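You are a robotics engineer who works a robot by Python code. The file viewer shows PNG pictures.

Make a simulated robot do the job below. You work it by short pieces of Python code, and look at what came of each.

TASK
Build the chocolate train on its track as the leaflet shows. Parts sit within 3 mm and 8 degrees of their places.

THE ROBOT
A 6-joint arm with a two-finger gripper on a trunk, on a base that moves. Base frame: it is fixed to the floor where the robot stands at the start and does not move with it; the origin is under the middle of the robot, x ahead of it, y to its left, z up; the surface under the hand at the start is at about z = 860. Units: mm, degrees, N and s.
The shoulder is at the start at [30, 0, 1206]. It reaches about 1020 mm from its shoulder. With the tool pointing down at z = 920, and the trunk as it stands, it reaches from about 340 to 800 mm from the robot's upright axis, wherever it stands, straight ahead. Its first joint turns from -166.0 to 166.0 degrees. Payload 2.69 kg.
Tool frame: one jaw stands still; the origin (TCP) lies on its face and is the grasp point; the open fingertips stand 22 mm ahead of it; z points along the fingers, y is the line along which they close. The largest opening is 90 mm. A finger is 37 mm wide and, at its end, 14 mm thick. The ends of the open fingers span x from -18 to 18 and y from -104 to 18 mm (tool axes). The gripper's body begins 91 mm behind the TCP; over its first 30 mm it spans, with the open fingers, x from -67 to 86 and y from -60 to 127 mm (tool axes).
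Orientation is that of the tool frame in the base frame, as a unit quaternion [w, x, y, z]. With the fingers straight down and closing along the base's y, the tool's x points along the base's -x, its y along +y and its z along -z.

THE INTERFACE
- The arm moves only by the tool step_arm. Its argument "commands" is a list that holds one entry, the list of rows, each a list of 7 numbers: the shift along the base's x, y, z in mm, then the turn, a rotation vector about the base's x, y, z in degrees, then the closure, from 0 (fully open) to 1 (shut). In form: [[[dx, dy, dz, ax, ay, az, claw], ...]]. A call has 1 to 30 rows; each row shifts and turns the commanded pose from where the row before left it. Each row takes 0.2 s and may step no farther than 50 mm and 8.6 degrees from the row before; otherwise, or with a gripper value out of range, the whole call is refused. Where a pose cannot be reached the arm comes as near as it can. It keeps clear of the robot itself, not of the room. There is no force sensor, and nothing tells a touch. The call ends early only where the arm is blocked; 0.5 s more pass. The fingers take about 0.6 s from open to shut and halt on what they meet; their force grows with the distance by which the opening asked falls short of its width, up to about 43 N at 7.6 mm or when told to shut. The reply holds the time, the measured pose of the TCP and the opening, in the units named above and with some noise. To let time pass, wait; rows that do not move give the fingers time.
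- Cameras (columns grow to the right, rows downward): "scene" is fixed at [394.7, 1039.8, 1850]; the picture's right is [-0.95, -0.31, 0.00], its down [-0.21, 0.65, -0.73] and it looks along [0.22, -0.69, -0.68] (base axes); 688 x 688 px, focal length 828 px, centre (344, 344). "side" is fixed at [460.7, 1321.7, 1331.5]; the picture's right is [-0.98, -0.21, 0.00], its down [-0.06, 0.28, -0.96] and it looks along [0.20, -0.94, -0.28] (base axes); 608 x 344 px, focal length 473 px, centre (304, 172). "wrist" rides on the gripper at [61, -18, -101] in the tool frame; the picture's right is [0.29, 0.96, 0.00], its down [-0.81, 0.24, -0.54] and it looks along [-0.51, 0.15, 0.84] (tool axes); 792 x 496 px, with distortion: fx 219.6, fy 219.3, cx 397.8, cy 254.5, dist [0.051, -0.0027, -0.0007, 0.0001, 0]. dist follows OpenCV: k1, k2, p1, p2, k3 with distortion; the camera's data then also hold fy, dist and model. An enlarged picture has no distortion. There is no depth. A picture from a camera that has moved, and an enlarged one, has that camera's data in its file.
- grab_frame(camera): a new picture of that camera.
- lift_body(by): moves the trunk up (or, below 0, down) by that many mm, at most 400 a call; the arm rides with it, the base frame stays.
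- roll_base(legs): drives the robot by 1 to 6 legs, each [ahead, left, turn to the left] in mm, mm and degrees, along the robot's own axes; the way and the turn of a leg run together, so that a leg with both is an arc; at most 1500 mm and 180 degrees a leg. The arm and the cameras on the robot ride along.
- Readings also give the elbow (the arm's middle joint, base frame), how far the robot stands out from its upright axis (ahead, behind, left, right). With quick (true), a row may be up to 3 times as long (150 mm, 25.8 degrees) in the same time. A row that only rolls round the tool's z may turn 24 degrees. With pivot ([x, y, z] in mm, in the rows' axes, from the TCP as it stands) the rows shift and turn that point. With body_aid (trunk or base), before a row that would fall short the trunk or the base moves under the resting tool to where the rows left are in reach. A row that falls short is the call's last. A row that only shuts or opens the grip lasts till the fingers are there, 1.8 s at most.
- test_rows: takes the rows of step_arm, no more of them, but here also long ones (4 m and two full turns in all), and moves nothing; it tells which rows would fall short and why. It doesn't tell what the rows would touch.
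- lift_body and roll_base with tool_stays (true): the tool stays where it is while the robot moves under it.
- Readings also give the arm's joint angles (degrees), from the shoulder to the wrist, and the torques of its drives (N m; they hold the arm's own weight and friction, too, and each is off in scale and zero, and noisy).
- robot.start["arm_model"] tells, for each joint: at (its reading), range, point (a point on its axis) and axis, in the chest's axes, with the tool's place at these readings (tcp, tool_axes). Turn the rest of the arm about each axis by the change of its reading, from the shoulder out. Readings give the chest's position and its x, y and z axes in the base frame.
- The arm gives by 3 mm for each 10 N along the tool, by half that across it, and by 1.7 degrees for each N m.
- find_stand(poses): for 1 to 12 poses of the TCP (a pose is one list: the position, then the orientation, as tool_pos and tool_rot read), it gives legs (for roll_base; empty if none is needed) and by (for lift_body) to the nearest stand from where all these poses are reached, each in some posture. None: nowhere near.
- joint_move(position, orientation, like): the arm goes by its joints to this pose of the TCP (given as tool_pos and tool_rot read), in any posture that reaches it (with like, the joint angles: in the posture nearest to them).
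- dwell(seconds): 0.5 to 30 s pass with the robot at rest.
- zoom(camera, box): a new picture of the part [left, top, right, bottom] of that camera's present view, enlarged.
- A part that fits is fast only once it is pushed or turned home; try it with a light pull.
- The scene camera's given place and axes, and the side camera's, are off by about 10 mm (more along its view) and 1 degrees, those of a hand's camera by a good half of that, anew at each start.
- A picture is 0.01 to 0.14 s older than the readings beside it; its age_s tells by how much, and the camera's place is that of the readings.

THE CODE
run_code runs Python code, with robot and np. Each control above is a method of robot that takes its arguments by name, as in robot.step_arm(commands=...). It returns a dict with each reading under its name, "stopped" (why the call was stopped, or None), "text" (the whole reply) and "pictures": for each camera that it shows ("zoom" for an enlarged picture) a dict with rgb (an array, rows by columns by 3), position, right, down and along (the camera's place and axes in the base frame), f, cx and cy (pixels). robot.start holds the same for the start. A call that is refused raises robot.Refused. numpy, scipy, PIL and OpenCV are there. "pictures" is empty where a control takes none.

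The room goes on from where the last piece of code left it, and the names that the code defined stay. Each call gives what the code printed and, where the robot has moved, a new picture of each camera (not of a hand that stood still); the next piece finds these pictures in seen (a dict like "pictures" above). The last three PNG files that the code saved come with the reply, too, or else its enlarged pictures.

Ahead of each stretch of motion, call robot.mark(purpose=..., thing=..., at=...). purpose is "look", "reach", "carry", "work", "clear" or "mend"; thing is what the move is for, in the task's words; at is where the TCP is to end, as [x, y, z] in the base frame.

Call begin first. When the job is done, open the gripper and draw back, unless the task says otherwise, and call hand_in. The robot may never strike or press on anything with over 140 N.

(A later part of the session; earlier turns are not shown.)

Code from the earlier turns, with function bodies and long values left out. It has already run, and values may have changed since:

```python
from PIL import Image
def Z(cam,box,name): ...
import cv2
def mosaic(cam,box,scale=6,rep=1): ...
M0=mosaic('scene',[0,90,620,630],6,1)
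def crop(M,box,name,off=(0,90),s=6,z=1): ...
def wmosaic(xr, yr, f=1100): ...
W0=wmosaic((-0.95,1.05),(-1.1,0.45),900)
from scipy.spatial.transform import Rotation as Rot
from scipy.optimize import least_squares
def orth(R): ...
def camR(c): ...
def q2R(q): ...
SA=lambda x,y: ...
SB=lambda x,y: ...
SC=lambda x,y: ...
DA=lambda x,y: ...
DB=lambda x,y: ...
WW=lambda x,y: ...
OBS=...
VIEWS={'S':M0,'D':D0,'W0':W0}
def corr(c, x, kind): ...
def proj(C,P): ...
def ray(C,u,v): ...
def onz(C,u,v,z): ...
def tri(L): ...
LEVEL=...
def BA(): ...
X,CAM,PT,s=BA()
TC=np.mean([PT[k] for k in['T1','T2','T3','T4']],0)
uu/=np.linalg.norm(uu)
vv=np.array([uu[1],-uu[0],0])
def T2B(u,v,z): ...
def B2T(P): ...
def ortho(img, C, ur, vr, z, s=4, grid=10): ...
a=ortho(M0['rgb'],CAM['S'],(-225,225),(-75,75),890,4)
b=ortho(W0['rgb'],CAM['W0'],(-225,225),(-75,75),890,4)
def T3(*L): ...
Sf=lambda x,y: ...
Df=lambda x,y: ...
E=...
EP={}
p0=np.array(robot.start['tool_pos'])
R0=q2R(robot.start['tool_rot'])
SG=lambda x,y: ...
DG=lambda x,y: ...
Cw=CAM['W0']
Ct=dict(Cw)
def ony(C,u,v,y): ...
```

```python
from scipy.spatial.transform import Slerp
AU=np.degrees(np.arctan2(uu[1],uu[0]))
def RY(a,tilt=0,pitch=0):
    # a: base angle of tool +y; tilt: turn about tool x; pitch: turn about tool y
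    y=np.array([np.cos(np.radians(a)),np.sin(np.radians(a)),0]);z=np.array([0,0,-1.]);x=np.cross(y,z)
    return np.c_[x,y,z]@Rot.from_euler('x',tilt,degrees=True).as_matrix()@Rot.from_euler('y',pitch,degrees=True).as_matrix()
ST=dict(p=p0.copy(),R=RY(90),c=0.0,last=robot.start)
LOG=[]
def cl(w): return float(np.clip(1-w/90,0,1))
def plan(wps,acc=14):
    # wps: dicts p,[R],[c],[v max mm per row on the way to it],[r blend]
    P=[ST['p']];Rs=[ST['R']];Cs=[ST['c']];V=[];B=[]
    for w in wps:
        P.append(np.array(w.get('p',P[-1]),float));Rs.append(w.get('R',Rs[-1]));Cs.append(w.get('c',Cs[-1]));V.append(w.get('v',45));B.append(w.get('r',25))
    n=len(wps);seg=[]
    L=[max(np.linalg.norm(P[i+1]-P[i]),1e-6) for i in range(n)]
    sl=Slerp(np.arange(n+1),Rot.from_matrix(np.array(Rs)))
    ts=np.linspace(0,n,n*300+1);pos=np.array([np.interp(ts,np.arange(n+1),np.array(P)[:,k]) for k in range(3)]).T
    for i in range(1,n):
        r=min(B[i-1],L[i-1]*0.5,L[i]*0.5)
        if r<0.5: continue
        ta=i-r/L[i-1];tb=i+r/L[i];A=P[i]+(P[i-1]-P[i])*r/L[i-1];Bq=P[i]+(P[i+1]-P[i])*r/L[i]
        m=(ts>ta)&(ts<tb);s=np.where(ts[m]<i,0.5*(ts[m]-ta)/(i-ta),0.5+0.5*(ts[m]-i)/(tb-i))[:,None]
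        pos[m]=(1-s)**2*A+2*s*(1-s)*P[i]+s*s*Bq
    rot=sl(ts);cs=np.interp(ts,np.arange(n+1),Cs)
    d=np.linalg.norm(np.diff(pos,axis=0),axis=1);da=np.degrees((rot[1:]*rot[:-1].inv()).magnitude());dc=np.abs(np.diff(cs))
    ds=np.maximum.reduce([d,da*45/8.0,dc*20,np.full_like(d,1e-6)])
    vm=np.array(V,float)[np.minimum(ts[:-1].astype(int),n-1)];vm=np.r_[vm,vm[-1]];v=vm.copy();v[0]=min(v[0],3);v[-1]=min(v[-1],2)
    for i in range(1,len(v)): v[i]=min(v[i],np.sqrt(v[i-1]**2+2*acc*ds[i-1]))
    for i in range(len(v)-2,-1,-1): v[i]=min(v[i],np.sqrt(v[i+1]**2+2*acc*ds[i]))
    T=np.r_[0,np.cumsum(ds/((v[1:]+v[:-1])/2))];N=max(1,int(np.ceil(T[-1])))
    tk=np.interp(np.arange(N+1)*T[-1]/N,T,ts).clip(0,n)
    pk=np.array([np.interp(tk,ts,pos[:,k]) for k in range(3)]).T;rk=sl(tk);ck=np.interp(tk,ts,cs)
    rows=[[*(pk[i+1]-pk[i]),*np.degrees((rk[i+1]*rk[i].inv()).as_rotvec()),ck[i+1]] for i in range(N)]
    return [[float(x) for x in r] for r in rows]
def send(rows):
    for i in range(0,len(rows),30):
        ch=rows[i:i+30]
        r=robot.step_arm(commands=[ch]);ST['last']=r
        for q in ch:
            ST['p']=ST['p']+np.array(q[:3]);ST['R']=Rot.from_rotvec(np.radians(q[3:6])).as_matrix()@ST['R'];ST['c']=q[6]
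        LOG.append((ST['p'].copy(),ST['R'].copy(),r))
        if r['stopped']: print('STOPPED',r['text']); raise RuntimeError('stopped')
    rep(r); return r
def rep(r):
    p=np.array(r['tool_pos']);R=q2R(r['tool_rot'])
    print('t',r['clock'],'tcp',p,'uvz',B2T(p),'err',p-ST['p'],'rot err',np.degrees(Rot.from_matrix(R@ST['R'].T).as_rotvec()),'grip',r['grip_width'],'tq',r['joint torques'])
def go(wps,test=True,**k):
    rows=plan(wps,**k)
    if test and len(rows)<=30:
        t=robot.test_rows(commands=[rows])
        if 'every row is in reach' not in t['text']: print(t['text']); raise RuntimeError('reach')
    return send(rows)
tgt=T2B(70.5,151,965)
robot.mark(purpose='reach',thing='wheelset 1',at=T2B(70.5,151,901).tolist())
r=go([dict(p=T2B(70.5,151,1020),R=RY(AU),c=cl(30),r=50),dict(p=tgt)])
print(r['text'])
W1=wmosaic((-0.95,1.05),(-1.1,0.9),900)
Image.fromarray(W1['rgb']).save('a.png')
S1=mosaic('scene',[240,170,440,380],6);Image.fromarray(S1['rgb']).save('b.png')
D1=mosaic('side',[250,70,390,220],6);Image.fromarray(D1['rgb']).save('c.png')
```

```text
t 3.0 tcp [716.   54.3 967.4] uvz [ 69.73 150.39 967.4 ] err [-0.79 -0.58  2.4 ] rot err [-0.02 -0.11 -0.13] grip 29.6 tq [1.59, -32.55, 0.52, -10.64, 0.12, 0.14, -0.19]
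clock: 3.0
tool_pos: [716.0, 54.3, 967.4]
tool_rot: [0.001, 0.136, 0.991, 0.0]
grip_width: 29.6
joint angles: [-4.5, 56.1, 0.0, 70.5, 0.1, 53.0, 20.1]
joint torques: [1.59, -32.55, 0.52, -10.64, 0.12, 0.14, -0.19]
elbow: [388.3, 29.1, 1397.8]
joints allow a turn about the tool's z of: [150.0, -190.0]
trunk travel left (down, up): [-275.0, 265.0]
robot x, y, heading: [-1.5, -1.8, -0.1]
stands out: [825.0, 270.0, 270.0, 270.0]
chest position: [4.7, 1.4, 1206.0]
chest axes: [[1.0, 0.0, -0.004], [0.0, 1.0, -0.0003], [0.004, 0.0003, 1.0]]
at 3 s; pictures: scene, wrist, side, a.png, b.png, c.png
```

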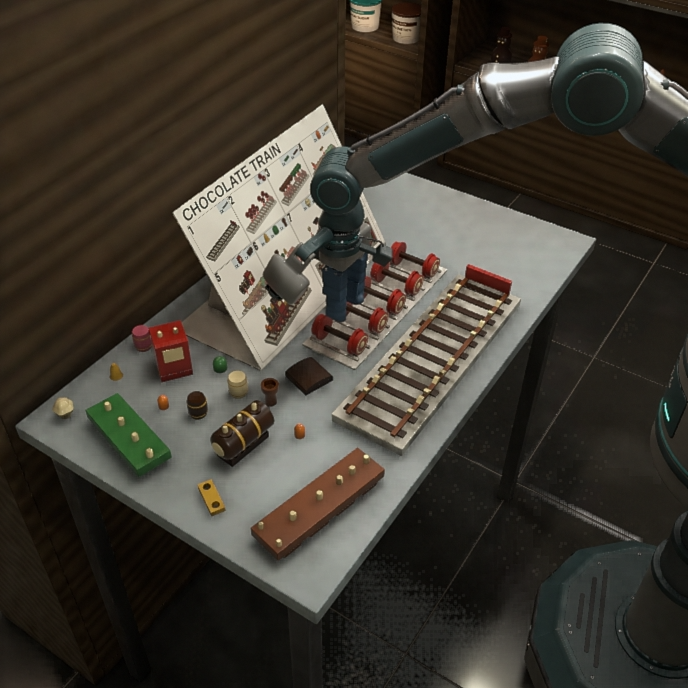

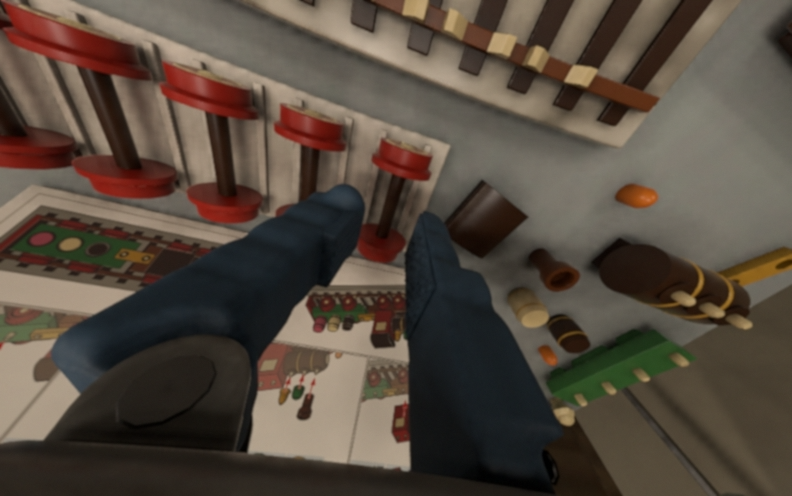

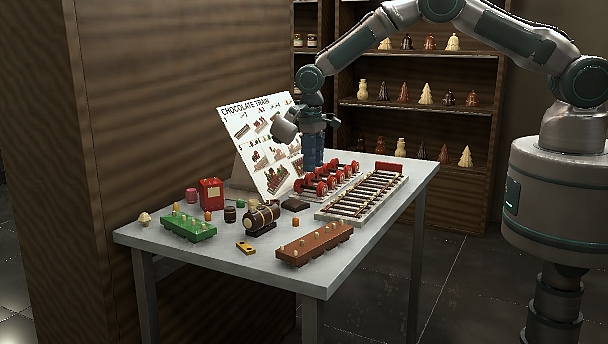

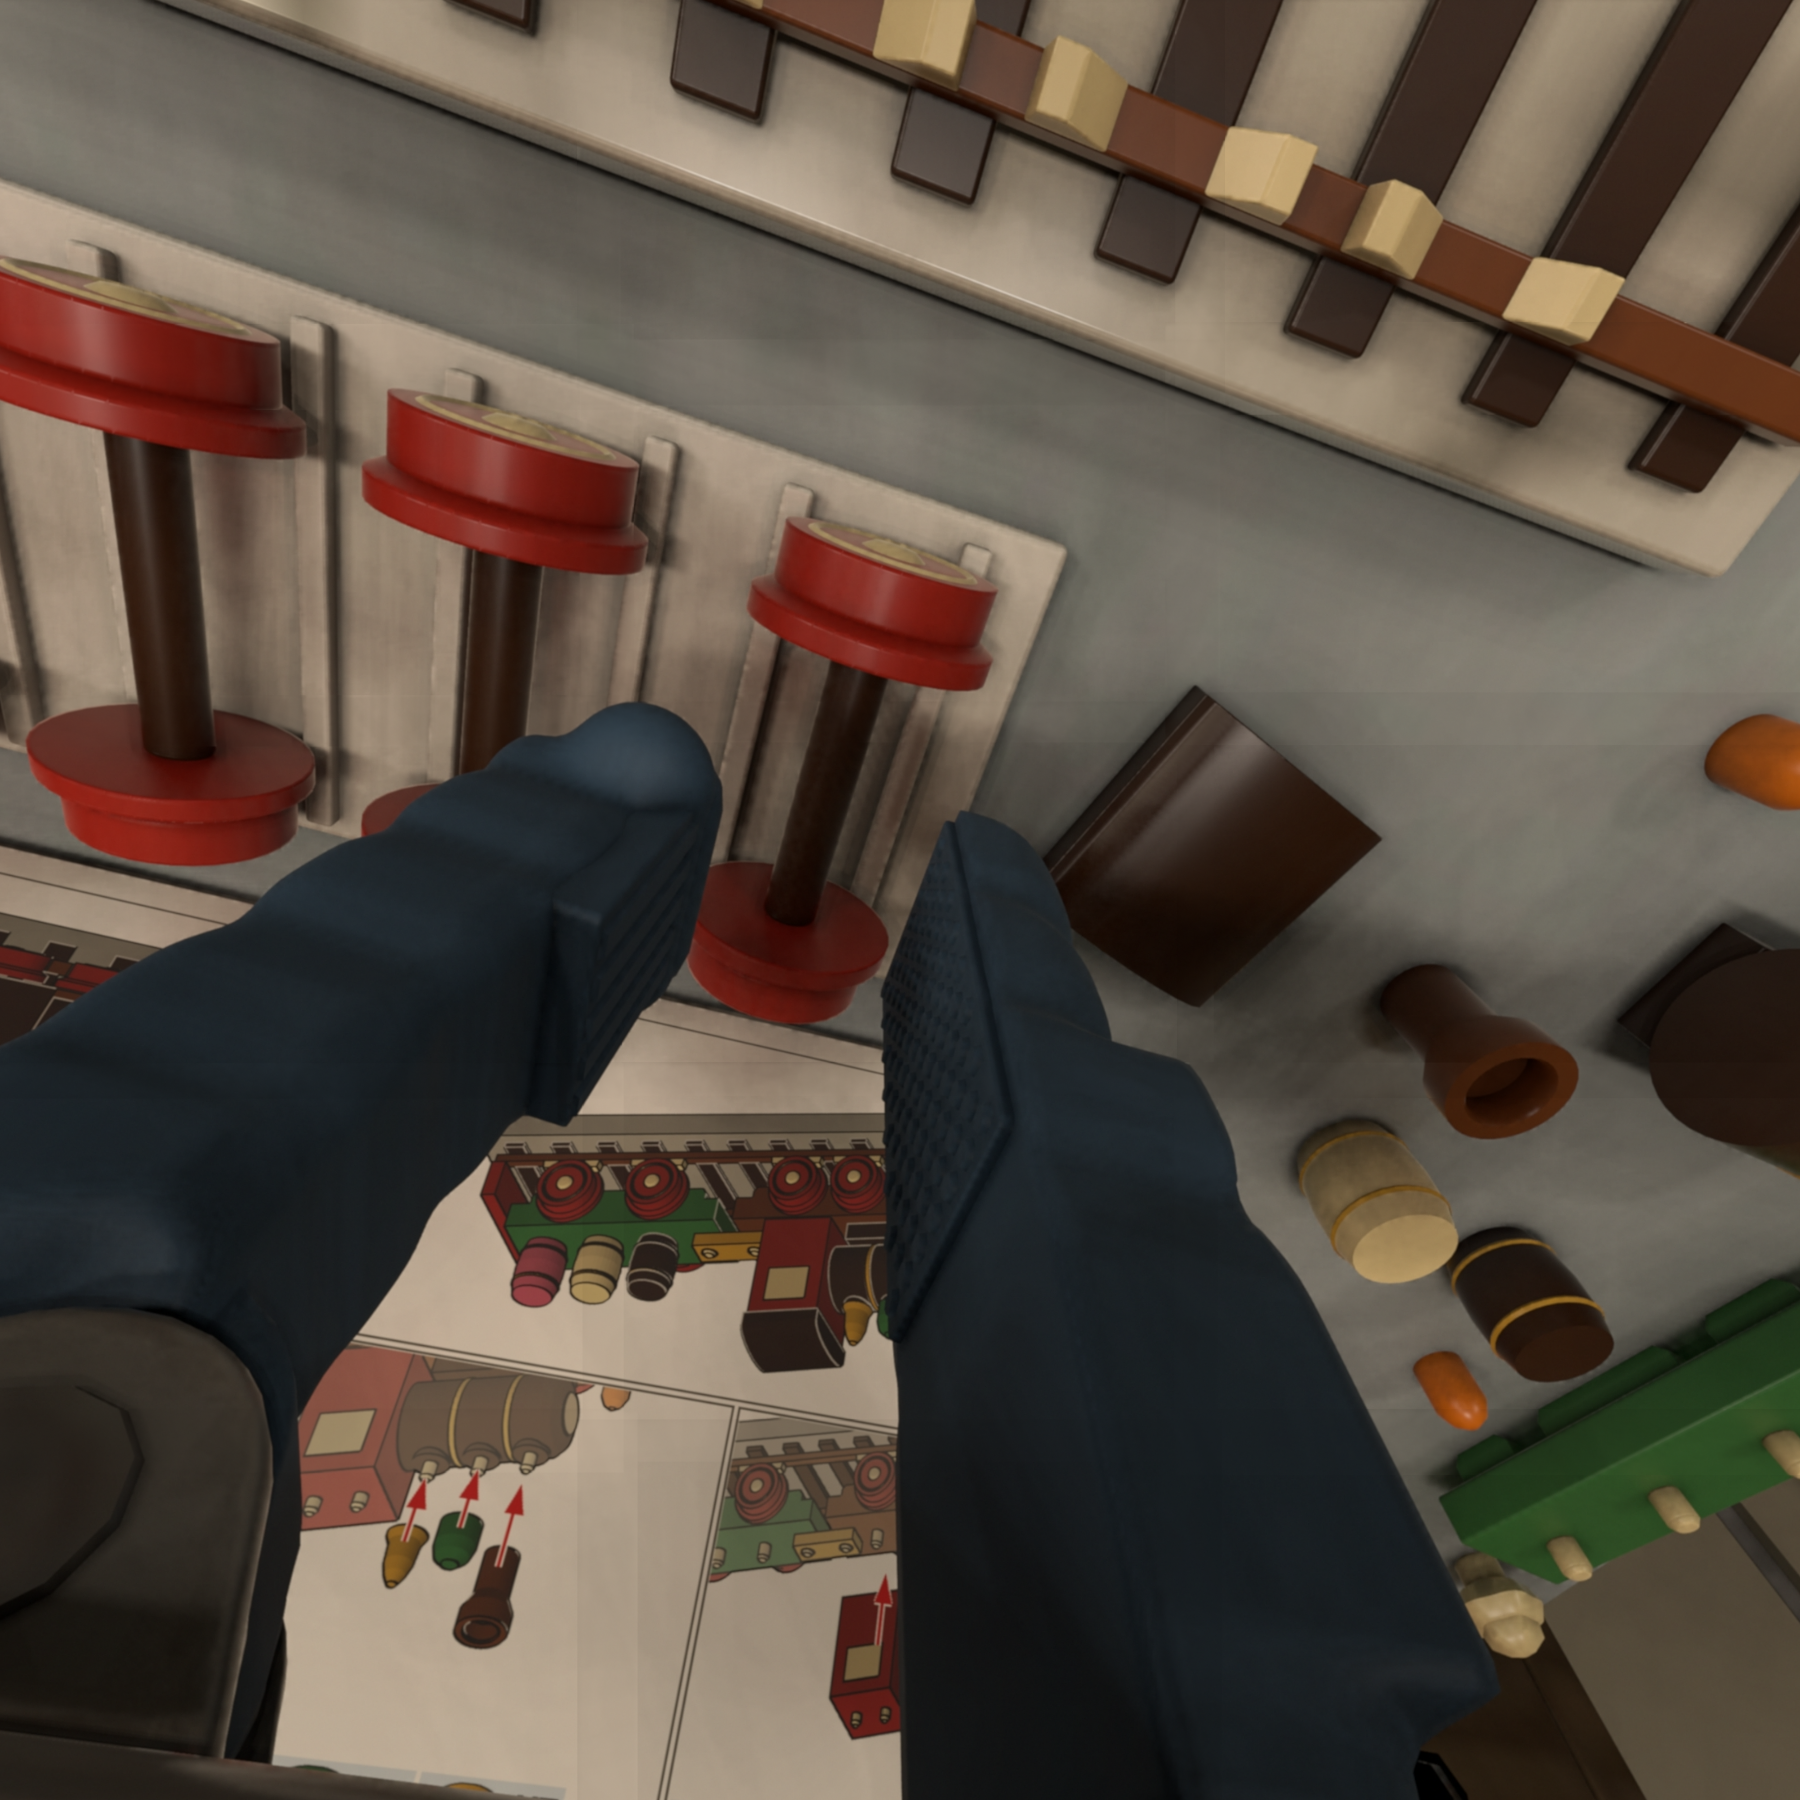

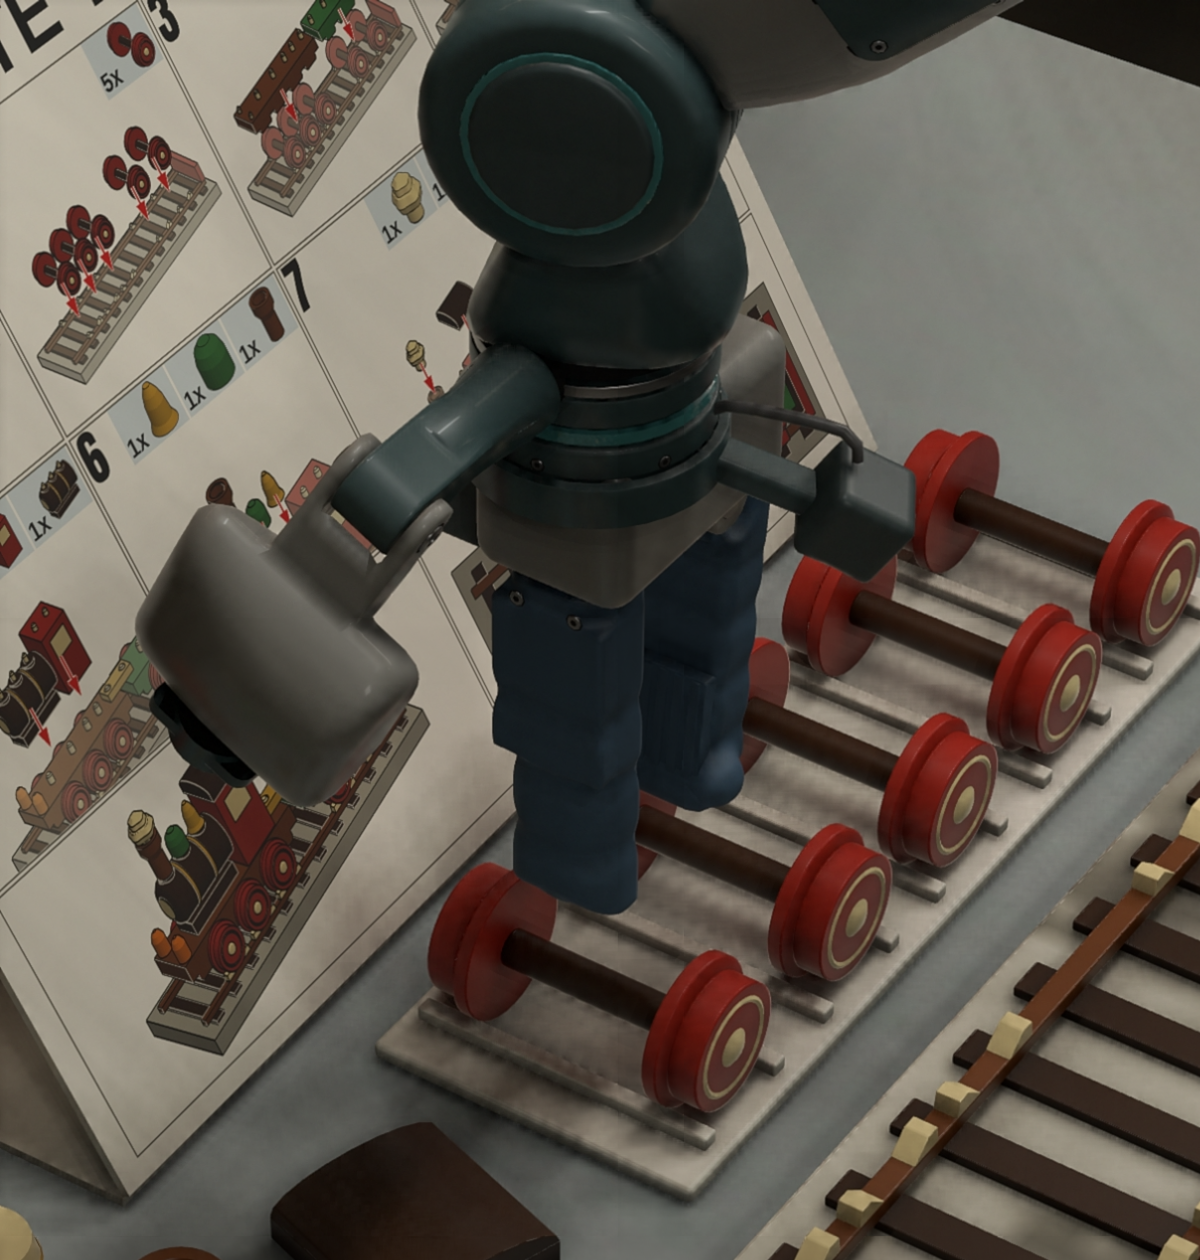

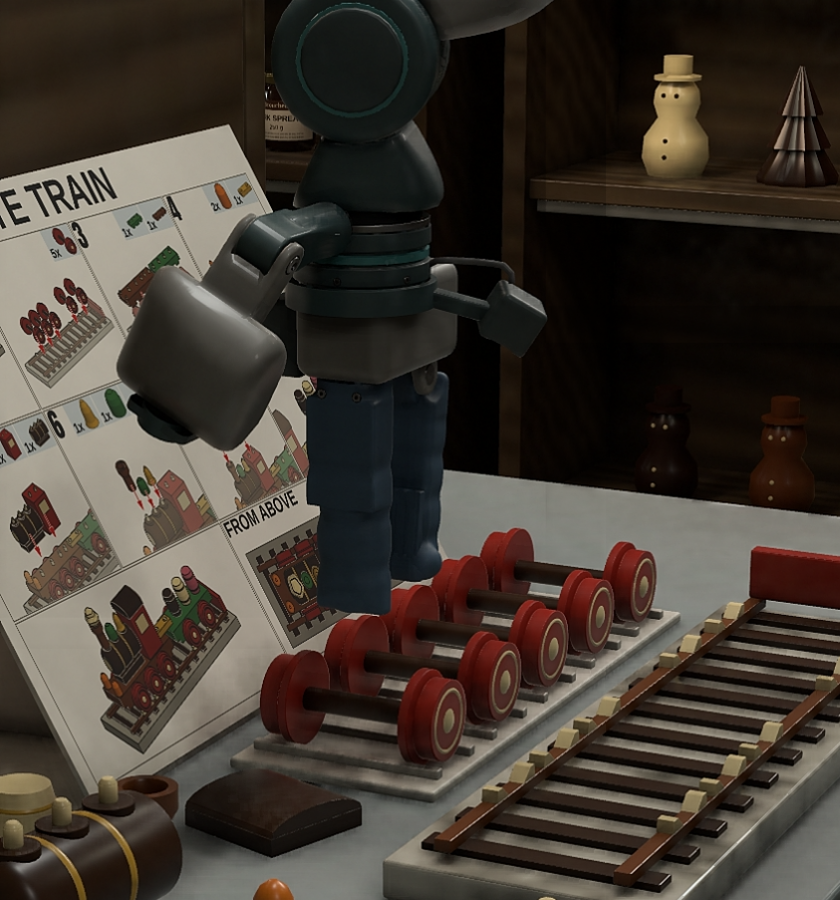

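```python
for i in range(3):
    c=robot.grab_frame(camera='wrist')['pictures']['wrist']; print(c['position'],np.round(c['right'],4).tolist(),np.round(c['along'],4).tolist())
for Wv,rd in [(W0,robot.start),(W1,ST['last'])]:
    R=q2R(rd['tool_rot']);print(R.T@(Wv['position']-np.array(rd['tool_pos'])),np.round(camR(Wv)@R,4).tolist())
t=robot.test_rows(commands=[[[0,0,0,0,0,0,0.6]]]);print(t.keys())
# leaflet plane from corners
def lp(u,v,z): return T2B(u,v,z)
LA=lp(185,228,864);LB=lp(-228,228,864);LC=lp(185.6,380,1124.5)
ex=(LB-LA)/np.linalg.norm(LB-LA);ey=LC-LA;ey-=ex*(ex@ey);ey/=np.linalg.norm(ey);LN=np.cross(ex,ey)
def patch(img,C,P,e1,e2,h,s):
    g=(np.arange(-h,h+1))/s;A,B=np.meshgrid(g,g)
    Q=P+A[...,None]*e1+B[...,None]*e2
    if ((P-C['p'])@C['R'][2])<10: return None
    m=proj(C,Q).astype(np.float32)
    if m.min()<0 or m[...,0].max()>img.shape[1]-1 or m[...,1].max()>img.shape[0]-1: return None
    return cv2.GaussianBlur(cv2.remap(img,m[...,0],m[...,1],cv2.INTER_LINEAR),(0,0),1.0).astype(np.float32)
def match(P,e1,e2,imgA,CA,imgB,CB,h=36,sr=24,s=4,thr=0.85):
    a=patch(imgA,CA,P,e1,e2,h,s);b=patch(imgB,CB,P,e1,e2,h+sr,s)
    if a is None or b is None: return None
    a=a.mean(2);b=b.mean(2)
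    n=cv2.matchTemplate(b,a,cv2.TM_CCOEFF_NORMED);j,i=np.unravel_index(n.argmax(),n.shape)
    if n.max()<thr or min(i,j)==0 or max(i,j)==2*sr: return None
    dx=0.5*(n[j,i-1]-n[j,i+1])/(n[j,i-1]-2*n[j,i]+n[j,i+1]);dy=0.5*(n[j-1,i]-n[j+1,i])/(n[j-1,i]-2*n[j,i]+n[j+1,i])
    return proj(CB,P+(i+dx-sr)/s*e1+(j+dy-sr)/s*e2),n.max()
g=np.arange(0,413,0.5);h_=np.arange(0,300,0.5);A,B=np.meshgrid(g,h_);m=proj(CAM['S'],LA+A[...,None]*ex+B[...,None]*ey).astype(np.float32)
lf=cv2.remap(M0['rgb'],m[...,0],m[...,1],cv2.INTER_AREA).mean(2).astype(np.float32)
pts=cv2.goodFeaturesToTrack(cv2.GaussianBlur(lf,(0,0),1.5),70,0.03,45,blockSize=15)[:,0]/2
LPTS={f'L{i}':LA+p[0]*ex+p[1]*ey for i,p in enumerate(pts) if 12<p[0]<400 and 12<p[1]<288}
VIEWS['W1']=W1;CAM['W1']=corr(W1,X[12:],'W')
for n,P in LPTS.items():
    o=[('S',*proj(CAM['S'],P))]
    for k in ['D','W0','W1']:
        mm=match(P,ex,ey,M0['rgb'],CAM['S'],VIEWS[k]['rgb'],CAM[k],sr=36)
        if mm: o.append((k,*mm[0]))
    if len(o)>1: OBS[n]=o
print({k:sum(any(x[0]==k for x in o) for n,o in OBS.items() if n[0]=='L') for k in VIEWS})
```

```text
[ 652.5   53.  1068.1] [-0.019, 0.9998, 0.0025] [0.5384, 0.0122, -0.8426]
[ 652.5   53.  1068.1] [-0.019, 0.9998, 0.0025] [0.5384, 0.0122, -0.8426]
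[ 652.5   53.  1068.1] [-0.019, 0.9998, 0.0025] [0.5384, 0.0122, -0.8426]
[  60.7   -18.5  -101.48] [[0.2885, 0.9575, 0.0008], [-0.8076, 0.2438, -0.537], [-0.5144, 0.1543, 0.8436]]
[  60.6   -18.33 -100.83] [[0.2876, 0.9578, -0.0028], [-0.8084, 0.2412, -0.5369], [-0.5135, 0.1566, 0.8437]]
dict_keys(['stopped', 'text', 'every row is in reach', 'pictures'])
{'S': 67, 'D': 66, 'W0': 20, 'W1': 9}
at 3 s; pictures: scene, wrist, side
```

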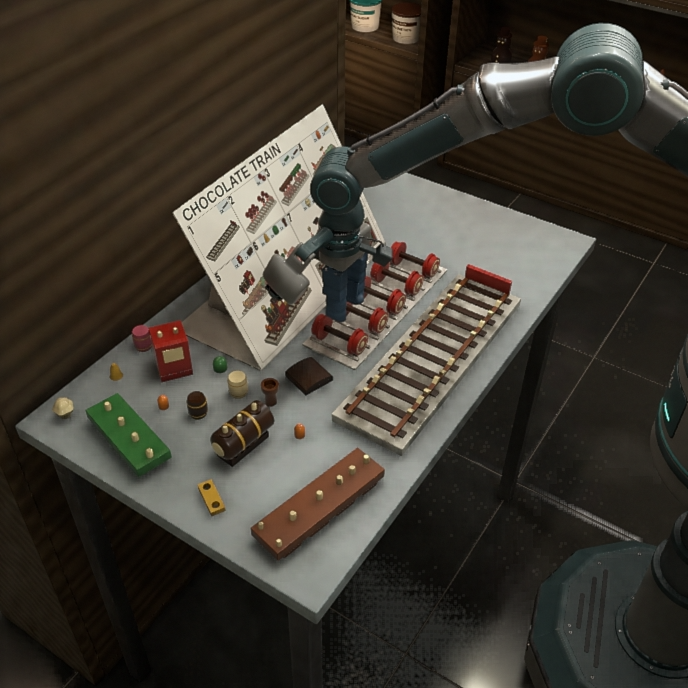

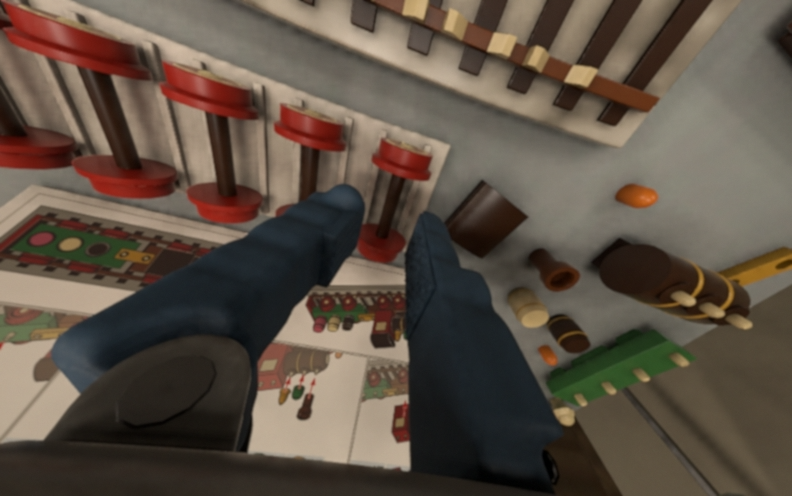

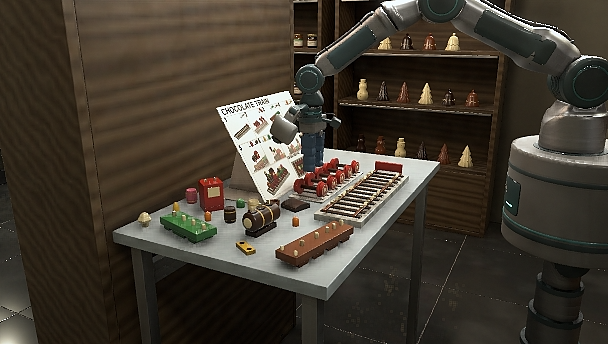

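```python
MOUNT_S=[]
def addmount(c,rd):
    R=q2R(rd['tool_rot']);MOUNT_S.append((R.T@(np.array(c['position'])-np.array(rd['tool_pos'])),camR(c)@R))
addmount(W0,robot.start);addmount(W1,ST['last'])
def mount(): return np.mean([m[0] for m in MOUNT_S],0),orth(np.mean([m[1] for m in MOUNT_S],0))
def toolpose(c):
    mp,mR=mount();R=camR(c).T@mR;return np.array(c['position'])-R@mp,R
W1o=lambda x,y:('W1',x,y)
for n,o in {'T1':W1o(1722,575),'Y1':W1o(1066,548),'H1':W1o(897,548),'H2':W1o(516,427),'H3':W1o(131,294),'G1':W1o(1578,1571),'G2':W1o(1687,1522)}.items(): OBS[n].append(o)
OBS['whitetop']=[SB(1182,430),DA(799,213),W1o(1402,1248)];OBS['chimtop']=[SB(1378,475),DA(926,215),W1o(1514,1089)]
S1o=lambda x,y:('S',x+1440,y+480);D1o=lambda x,y:('D',x+900,y+420)
TOBS=[('W0',1,SG(659,731)),('W0',1,DG(326,459)),('W1',1,S1o(574,622)),('W1',1,D1o(357,398)),('W1',-1,S1o(517,598)),('W1',-1,D1o(323,394))]
from scipy.sparse import lil_matrix
def BA(x0=None):
    names=list(OBS);wk=[k for k in VIEWS if k[0]=='W'];nw=len(wk)
    TP={k:toolpose(VIEWS[k]) for k in wk}
    def cams(x):
        C={'S':corr(VIEWS['S'],x[:6],0),'D':corr(VIEWS['D'],x[6:12],0)}
        for i,k in enumerate(wk): C[k]=corr(VIEWS[k],x[12:18]+x[21+6*i:27+6*i],0)
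        return C
    n0=21+6*nw;xi=np.zeros(n0);xi[:18]=X[:18];xi[18:21]=[9,29,-84]
    C=cams(xi);P0=np.array([tri([(C[k],u,v) for k,u,v in OBS[n]]) for n in names])
    idx={k:np.array([(i,u,v) for i,n in enumerate(names) for kk,u,v in OBS[n] if kk==k]) for k in VIEWS}
    sg={k:np.array([0.7 if names[int(i)][0]=='L' else 1.5 for i in idx[k][:,0]])*(1 if k[0]!='W' else 1.5) for k in VIEWS if len(idx[k])}
    def res(x):
        C=cams(x);Pa=x[n0:].reshape(-1,3);P=dict(zip(names,Pa));r=[]
        for k in sg: r.append(((proj(C[k],Pa[idx[k][:,0].astype(int)])-idx[k][:,1:])/sg[k][:,None]).ravel())
        for w,sx,(k,u,v) in TOBS:
            r.append((proj(C[k],TP[w][0]+TP[w][1]@(x[18:21]*[sx,1,1]))-[u,v])/1.2)
        for g in LEVEL:
            z=np.array([P[n][2] for n in g]); r.append((z-z.mean())/0.2)
        r.append(x[:18]/np.array([.7,.7,.7,7,7,12]*2+[.4,.4,.4,4,4,5]))
        r.append(x[21:n0]/np.array([.04,.04,.04,.2,.2,.2]*nw))
        return np.concatenate(r)
    s=least_squares(res,np.r_[xi,P0.ravel()],loss='soft_l1',x_scale='jac',max_nfev=40)
    cov=np.linalg.inv(s.jac.T@s.jac)
    print('rms',np.sqrt(np.mean(s.fun**2)),'\n',s.x[:18].reshape(3,6),'screw',s.x[18:21],'\nsd',np.sqrt(np.diag(cov))[12:21],'\nview noise',s.x[21:n0].reshape(-1,6))
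    return s.x[:21],cams(s.x),dict(zip(names,s.x[n0:].reshape(-1,3)))
import time;t0=time.time()
X,CAM,PT=BA();print(time.time()-t0)
def setframe():
    global TC,uu,vv,AU
    TC=np.mean([PT[k] for k in['T1','T2','T3','T4']],0)
    uu=(PT['T1']+PT['T2']-PT['T3']-PT['T4']);uu[2]=0;uu/=np.linalg.norm(uu); vv=np.array([uu[1],-uu[0],0]);AU=np.degrees(np.arctan2(uu[1],uu[0]));print('TC',TC,AU)
setframe()
for n in ['T1','T2','T3','T4','Y1','H1','H2','H3','H4','H5','B4','G2','K1']: print(n,B2T(PT[n]))
def wcam(c): return corr(c,X[12:18],0)
def camtool(c):
    p,R=toolpose(c);C=wcam(c);C['R']=C['R']@R;C['p']=R.T@(C['p']-p);return C
Ct=camtool(W1);print(Ct['p'])
for uv in [(950,823),(883,990),(1003,1120),(893,1335)]: print(uv,ony(Ct,*uv,0))
p1,R1=toolpose(W1);print('tcp',B2T(p1))
```

```text
rms 0.2845486889440578 
 [[ 0.   -0.11  0.55  4.76 -0.15 -1.51]
 [ 0.45  0.22 -0.2   1.54 -1.87  2.43]
 [-0.06  0.58  0.64 -5.66  0.38  1.42]] screw [  8.92  22.08 -82.74] 
sd [0.12 0.1  0.15 2.26 2.22 3.21 0.22 2.15 3.79] 
view noise [[ 0.01  0.   -0.01  0.01  0.06 -0.01]
 [-0.01  0.    0.01 -0.02 -0.06  0.02]]
17.273058652877808
TC [556.59  21.25 877.96] 74.79021157855456
T1 [213.55  64.33 877.94]
T2 [212.99 -64.33 877.99]
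T3 [-213.37  -64.24  877.96]
T4 [-213.17   64.24  877.96]
Y1 [ 95.73  96.83 862.93]
H1 [ 61.25 104.62 888.02]
H2 [ -5.94 105.18 887.92]
H3 [-66.8  104.57 887.95]
H4 [-131.22  104.77  887.96]
H5 [-194.34  104.56  887.97]
B4 [361.88 -14.52 899.39]
G2 [416.99 315.8  899.45]
K1 [426.65 140.88 869.3 ]
[  57.99  -23.52 -100.15]
(950, 823) [18.38  0.   11.32]
(883, 990) [-10.08  -0.    13.23]
(1003, 1120) [ 17.48   0.   -46.85]
(893, 1335) [ -9.56   0.   -47.01]
tcp [ 73.94 145.16 967.07]
at 3 s; pictures: none, as the robot has not moved
```

```python
def show(img,box,z,name,grid=50):
    l,t,r,b=[int(x) for x in box];im=cv2.resize(img[t:b,l:r],None,fx=z,fy=z,interpolation=cv2.INTER_CUBIC)
    im=(255*(im/255.)**0.6).astype(np.uint8)
    for x in range((l//grid+1)*grid,r,grid): cv2.line(im,(int((x-l)*z),0),(int((x-l)*z),8),(255,255,0),1);cv2.putText(im,str(x),(int((x-l)*z)-12,20),0,0.4,(255,255,0),1)
    for y in range((t//grid+1)*grid,b,grid): cv2.line(im,(0,int((y-t)*z)),(8,int((y-t)*z)),(255,255,0),1);cv2.putText(im,str(y),(10,int((y-t)*z)+4),0,0.4,(255,255,0),1)
    if name: Image.fromarray(im).save(name+'.png')
    return im
show(W1['rgb'],(480,680,1130,1380),1.6,'a')
a=show(S1['rgb'],(470,480,800,930),2,None);b=show(D1['rgb'],(290,340,470,640),3,None)
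Image.fromarray(np.hstack([a,b])).save('b.png')
```

```text
at 3 s; pictures: a.png, b.png
```

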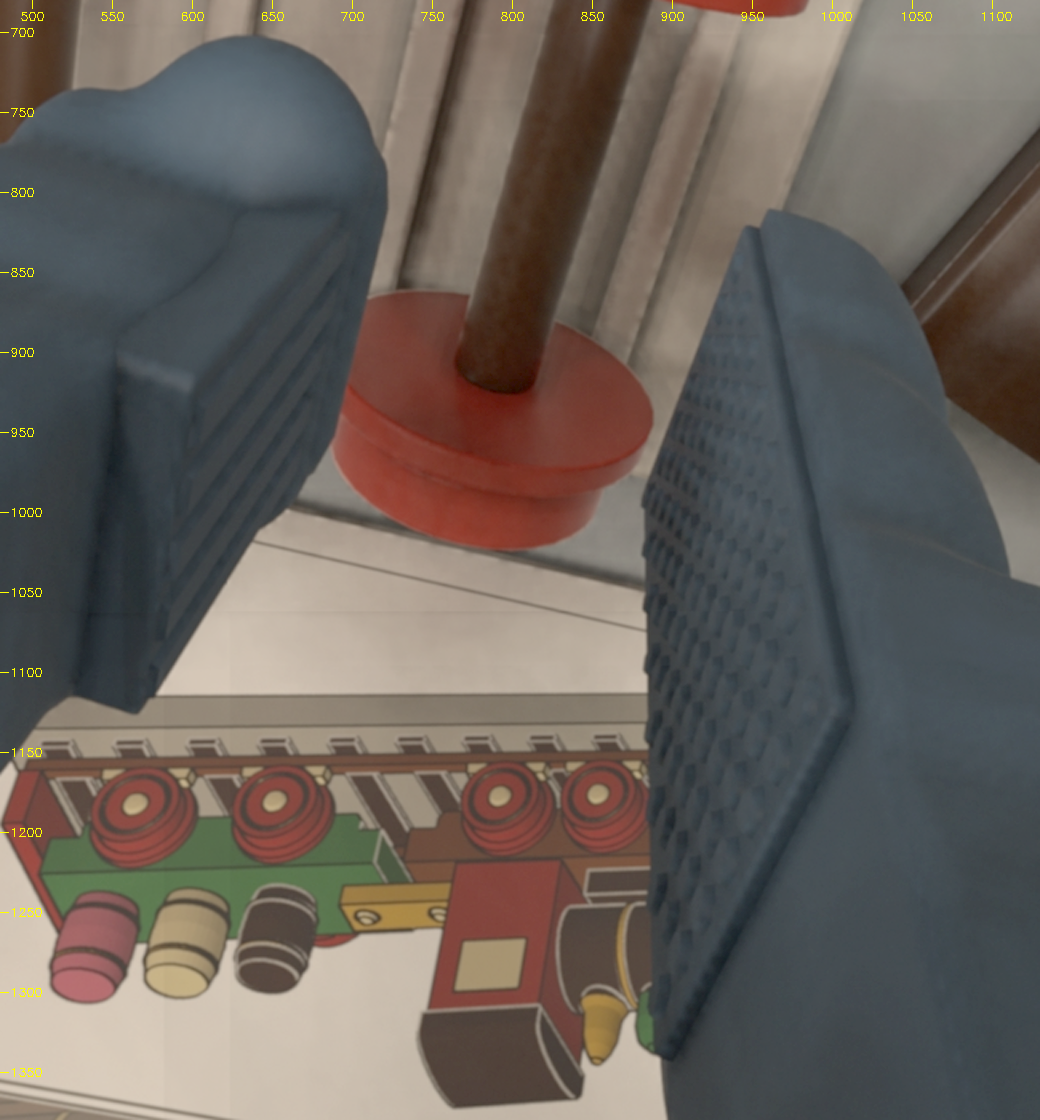

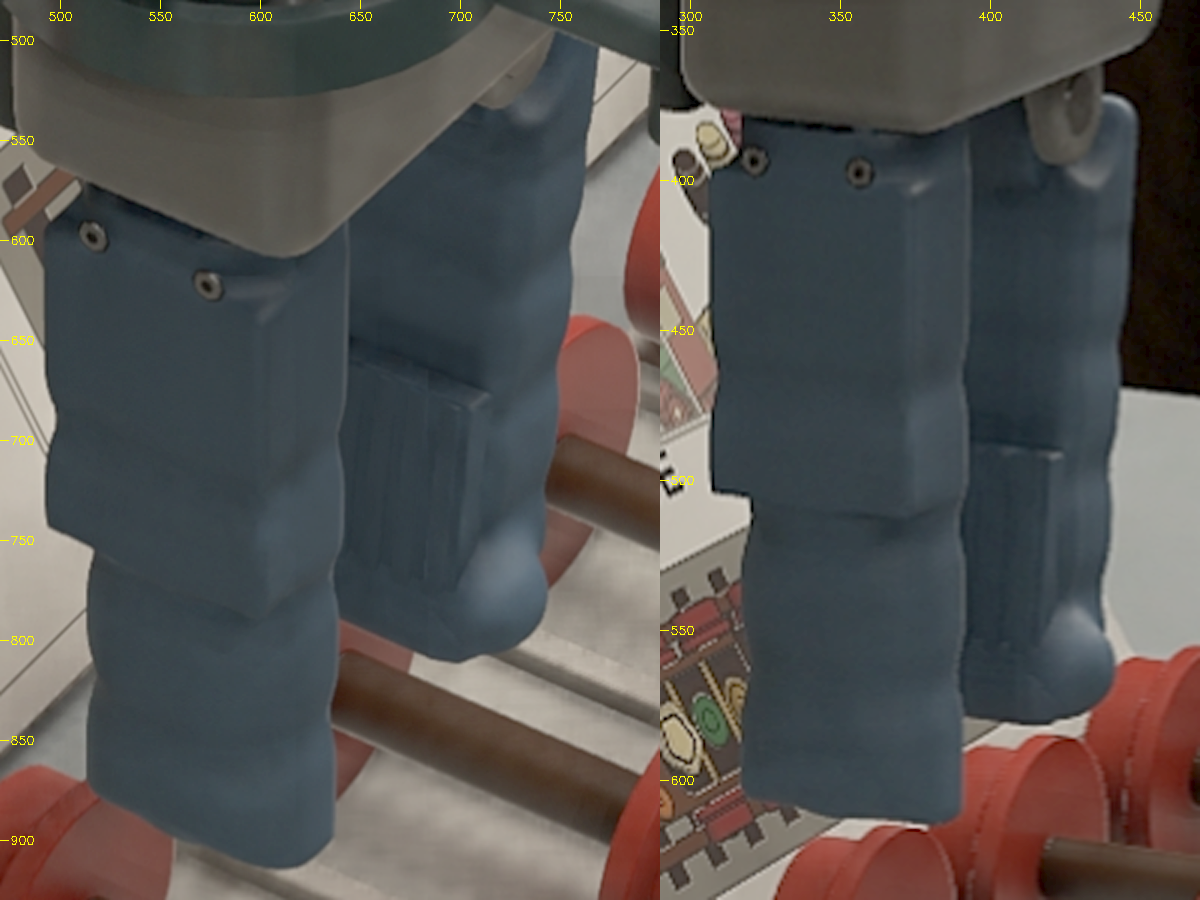

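```python
PADOBS=[(948,823),(882,990),(1003,1122),(893,1336)]
def BA():
    names=list(OBS);wk=[k for k in VIEWS if k[0]=='W'];nw=len(wk)
    TP={k:toolpose(VIEWS[k]) for k in wk}
    def cams(x):
        C={'S':corr(VIEWS['S'],x[:6],0),'D':corr(VIEWS['D'],x[6:12],0)}
        for i,k in enumerate(wk): C[k]=corr(VIEWS[k],x[12:18]+x[21+6*i:27+6*i],0)
        return C
    n0=21+6*nw;xi=np.zeros(n0);xi[:21]=X[:21]
    C=cams(xi);P0=np.array([tri([(C[k],u,v) for k,u,v in OBS[n]]) for n in names])
    idx={k:np.array([(i,u,v) for i,n in enumerate(names) for kk,u,v in OBS[n] if kk==k]) for k in VIEWS}
    sg={k:np.array([0.7 if names[int(i)][0]=='L' else 1.5 for i in idx[k][:,0]])*(1 if k[0]!='W' else 1.5) for k in VIEWS if len(idx[k])}
    def res(x):
        C=cams(x);Pa=x[n0:].reshape(-1,3);P=dict(zip(names,Pa));r=[]
        for k in sg: r.append(((proj(C[k],Pa[idx[k][:,0].astype(int)])-idx[k][:,1:])/sg[k][:,None]).ravel())
        for w,sx,(k,u,v) in TOBS:
            r.append((proj(C[k],TP[w][0]+TP[w][1]@(x[18:21]*[sx,1,1]))-[u,v])/1.2)
        for g in LEVEL:
            z=np.array([P[n][2] for n in g]); r.append((z-z.mean())/0.2)
        Cw=corr(W1,x[12:18],0);p,R=TP['W1'];Cw['R']=Cw['R']@R;Cw['p']=R.T@(Cw['p']-p)
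        q=np.array([ony(Cw,*uv,0) for uv in PADOBS])
        r.append(np.array([(q[0,0]+q[1,0])/1.5,(q[2,0]+q[3,0])/1.5,((q[0,2]+q[1,2])/2-21.3)/3]))
        r.append(x[:18]/np.array([.7,.7,.7,7,7,12]*2+[.4,.4,.4,4,4,5]))
        r.append(x[21:n0]/np.array([.04,.04,.04,.2,.2,.2]*nw))
        return np.concatenate(r)
    x=np.r_[xi,P0.ravel()]
    for it in range(6):
        f=res(x);J=np.empty((len(f),len(x)))
        for i in range(len(x)): e=x.copy();e[i]+=1e-4;J[:,i]=(res(e)-f)/1e-4
        w=1/np.sqrt(1+f*f);dx=-np.linalg.solve(J.T@(J*w[:,None]),J.T@(f*w));x=x+dx
        if np.abs(dx).max()<0.02: break
    cov=np.linalg.inv(J.T@J)
    print('rms',np.sqrt(np.mean(f**2)),'\n',x[:18].reshape(3,6),'screw',x[18:21],'\nsd',np.sqrt(np.diag(cov))[12:21],'max view noise',np.abs(x[21:n0].reshape(-1,6)).max(0))
    return x[:21],cams(x),dict(zip(names,x[n0:].reshape(-1,3)))
X,CAM,PT=BA();setframe()
Ct=camtool(W1);print(Ct['p'])
for uv in PADOBS: print(uv,ony(Ct,*uv,0))
p1,R1=toolpose(W1);print('tcp',B2T(p1))
def TT(L,p,R):
    P=tri([(CAM[k],u,v) for k,u,v in L]); return R.T@(P-p),[np.round(proj(CAM[k],P)-[u,v],1).tolist() for k,u,v in L]
for n,L in {'mpad up':[W1o(600,920),S1o(708,682),D1o(419,492)],'mpad low':[W1o(695,812),S1o(698,778),D1o(414,560)],'mtip':[S1o(700,810),D1o(415,581)],'ftip':[S1o(615,913),D1o(383,614)],'ftipL':[S1o(516,875),D1o(319,606)],'fstep':[S1o(603,786),D1o(376,512)],'hinge':[W1o(20,1495),D1o(429,374)]}.items(): print(n,*TT(L,p1,R1))
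def onx(C,u,v,x):
    d=ray(C,u,v); return C['p']+d*(x-C['p'][0])/d[0]
for uv in [(600,920),(695,812),(640,702),(722,790)]: print('W1',uv,onx(Ct,*uv,15),onx(Ct,*uv,18))
for uv in [(570,1122),(668,995)]: print('W1 far',uv,onx(Ct,*uv,-15))
Ct0=camtool(W0)
for uv in [(143,835),(150,700)]: print('W0',uv,onx(Ct0,*uv,15))
for uv in [(180,1072)]: print('W0 far',uv,onx(Ct0,*uv,-15))
for n in ['T1','Y1','H1','H2','H3','H4','H5','B4','G2','K1']: print(n,B2T(PT[n]))
```

```text
rms 0.28639738796136266 
 [[ 0.02 -0.13  0.57  5.01 -1.19  0.91]
 [ 0.46  0.21 -0.17  2.01 -2.29  5.07]
 [-0.11  0.55  0.63 -7.27 -0.04  1.53]] screw [  8.93  20.65 -82.42] 
sd [0.09 0.08 0.13 0.28 1.35 2.14 0.21 0.78 2.45] max view noise [0.01 0.   0.01 0.02 0.05 0.02]
TC [556.31  19.78 877.83] 74.79458047750053
[ 57.81 -25.15 -99.83]
(948, 823) [15.1   0.   20.48]
(882, 990) [-15.21  -0.    21.97]
(1003, 1122) [ 14.53   0.   -43.04]
(893, 1336) [-14.29   0.   -43.12]
tcp [ 75.42 145.04 967.07]
mpad up [ 12.91 -37.65 -25.42] [[-2.6, -2.4], [-2.7, 0.9], [0.9, -0.6]]
mpad low [ 12.27 -34.15   7.2 ] [[-3.8, -4.5], [-4.1, 2.2], [1.0, -1.3]]
mtip [ 12.38 -36.05  19.03] [[-2.9, -0.8], [1.7, 0.4]]
ftip [16.56  9.97 22.34] [[2.4, 0.7], [-1.4, -0.3]]
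ftipL [-15.36  12.54  22.31] [[0.4, 0.1], [-0.2, -0.0]]
fstep [ 16.99  17.77 -28.87] [[1.3, 0.4], [-0.8, -0.2]]
hinge [ 12.76 -46.95 -80.67] [[-3.9, 6.2], [0.1, 0.4]]
W1 (600, 920) [ 15.   -36.74 -29.26] [ 18.   -35.93 -34.21]
W1 (695, 812) [ 15.   -32.95  -0.3 ] [ 18.   -32.41  -7.28]
W1 (640, 702) [ 15.   -46.58  32.69] [ 18.   -45.08  23.4 ]
W1 (722, 790) [ 15.   -31.     8.68] [ 18.   -30.59   1.08]
W1 far (570, 1122) [-15.   -37.18 -23.41]
W1 far (668, 995) [-15.   -31.62   5.4 ]
W0 (143, 835) [ 15.   -71.27 -34.54]
W0 (150, 700) [ 15.   -85.7  -10.84]
W0 far (180, 1072) [-15.   -74.59 -28.98]
T1 [213.41  64.25 877.8 ]
Y1 [ 95.64  96.72 862.75]
H1 [ 61.18 104.52 887.81]
H2 [ -5.95 105.09 887.72]
H3 [-66.76 104.48 887.75]
H4 [-131.12  104.67  887.75]
H5 [-194.19  104.45  887.76]
B4 [361.55 -14.45 899.18]
G2 [416.69 315.43 899.23]
K1 [426.28 140.75 869.1 ]
at 3 s; pictures: none, as the robot has not moved
```

```python
def circ(c,e1,e2,r,n=72):
    t=np.linspace(0,2*np.pi,n+1)[:,None];return np.asarray(c)+r*(np.cos(t)*e1+np.sin(t)*e2)
EZ=np.array([0,0,1.]);EX=np.array([1.,0,0]);EY=np.array([0,1.,0])
def overlay(img,C,curves,z=2,pad=25,size=None,dots=True,gam=0.65):
    P=[proj(C,c) for c in curves];A=np.vstack(P)
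    l,t=np.maximum(A.min(0)-pad,0).astype(int);r,b=np.minimum(A.max(0)+pad,[img.shape[1],img.shape[0]]).astype(int)
    if size: z=min(size/(b-t),size*1.6/(r-l))
    im=cv2.resize(img[t:b,l:r],None,fx=z,fy=z,interpolation=cv2.INTER_CUBIC);im=(255*(im/255.)**gam).astype(np.uint8)
    for p in P:
        q=((p-[l,t]+0.5)*z-0.5)
        if dots:
            for x,y in q: cv2.circle(im,(int(round(x*16)),int(round(y*16))),14,(0,255,255),-1,cv2.LINE_AA,4)
        else: cv2.polylines(im,[np.round(q*16).astype(np.int32)],False,(0,255,255),1,cv2.LINE_AA,4)
    return im
def hcat(L,name):
    h=max(i.shape[0] for i in L);im=np.hstack([np.pad(i,((0,h-i.shape[0]),(0,4),(0,0))) for i in L])
    if name: Image.fromarray(im).save(name+'.png')
    return im
def wheelset(c,ax):
    e1=np.cross(ax,EZ);e1/=np.linalg.norm(e1);e2=np.cross(e1,ax);o=[]
    for s in(-1,1): o+=[circ(c+s*30*ax,e1,e2,25),circ(c+s*45.5*ax,e1,e2,21),circ(c+s*30*ax,e1,e2,6,24),circ(c+s*35*ax,e1,e2,25)]
    return o
m=wheelset(T2B(61.0,151.3,887.8),vv)
hcat([overlay(M0['rgb'],CAM['S'],m,size=520),overlay(W1['rgb'],CAM['W1'],m,size=720)],'a')
a=ortho(M0['rgb'],CAM['S'],(-215,215),(-60,60),887.8,4);b=ortho(W0['rgb'],CAM['W0'],(-215,215),(-60,60),887.8,4)
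Image.fromarray(np.vstack([a[:130],a[-130:],b[:130],b[-130:]])).save('b.png')
```

```text
at 3 s; pictures: a.png, b.png
```

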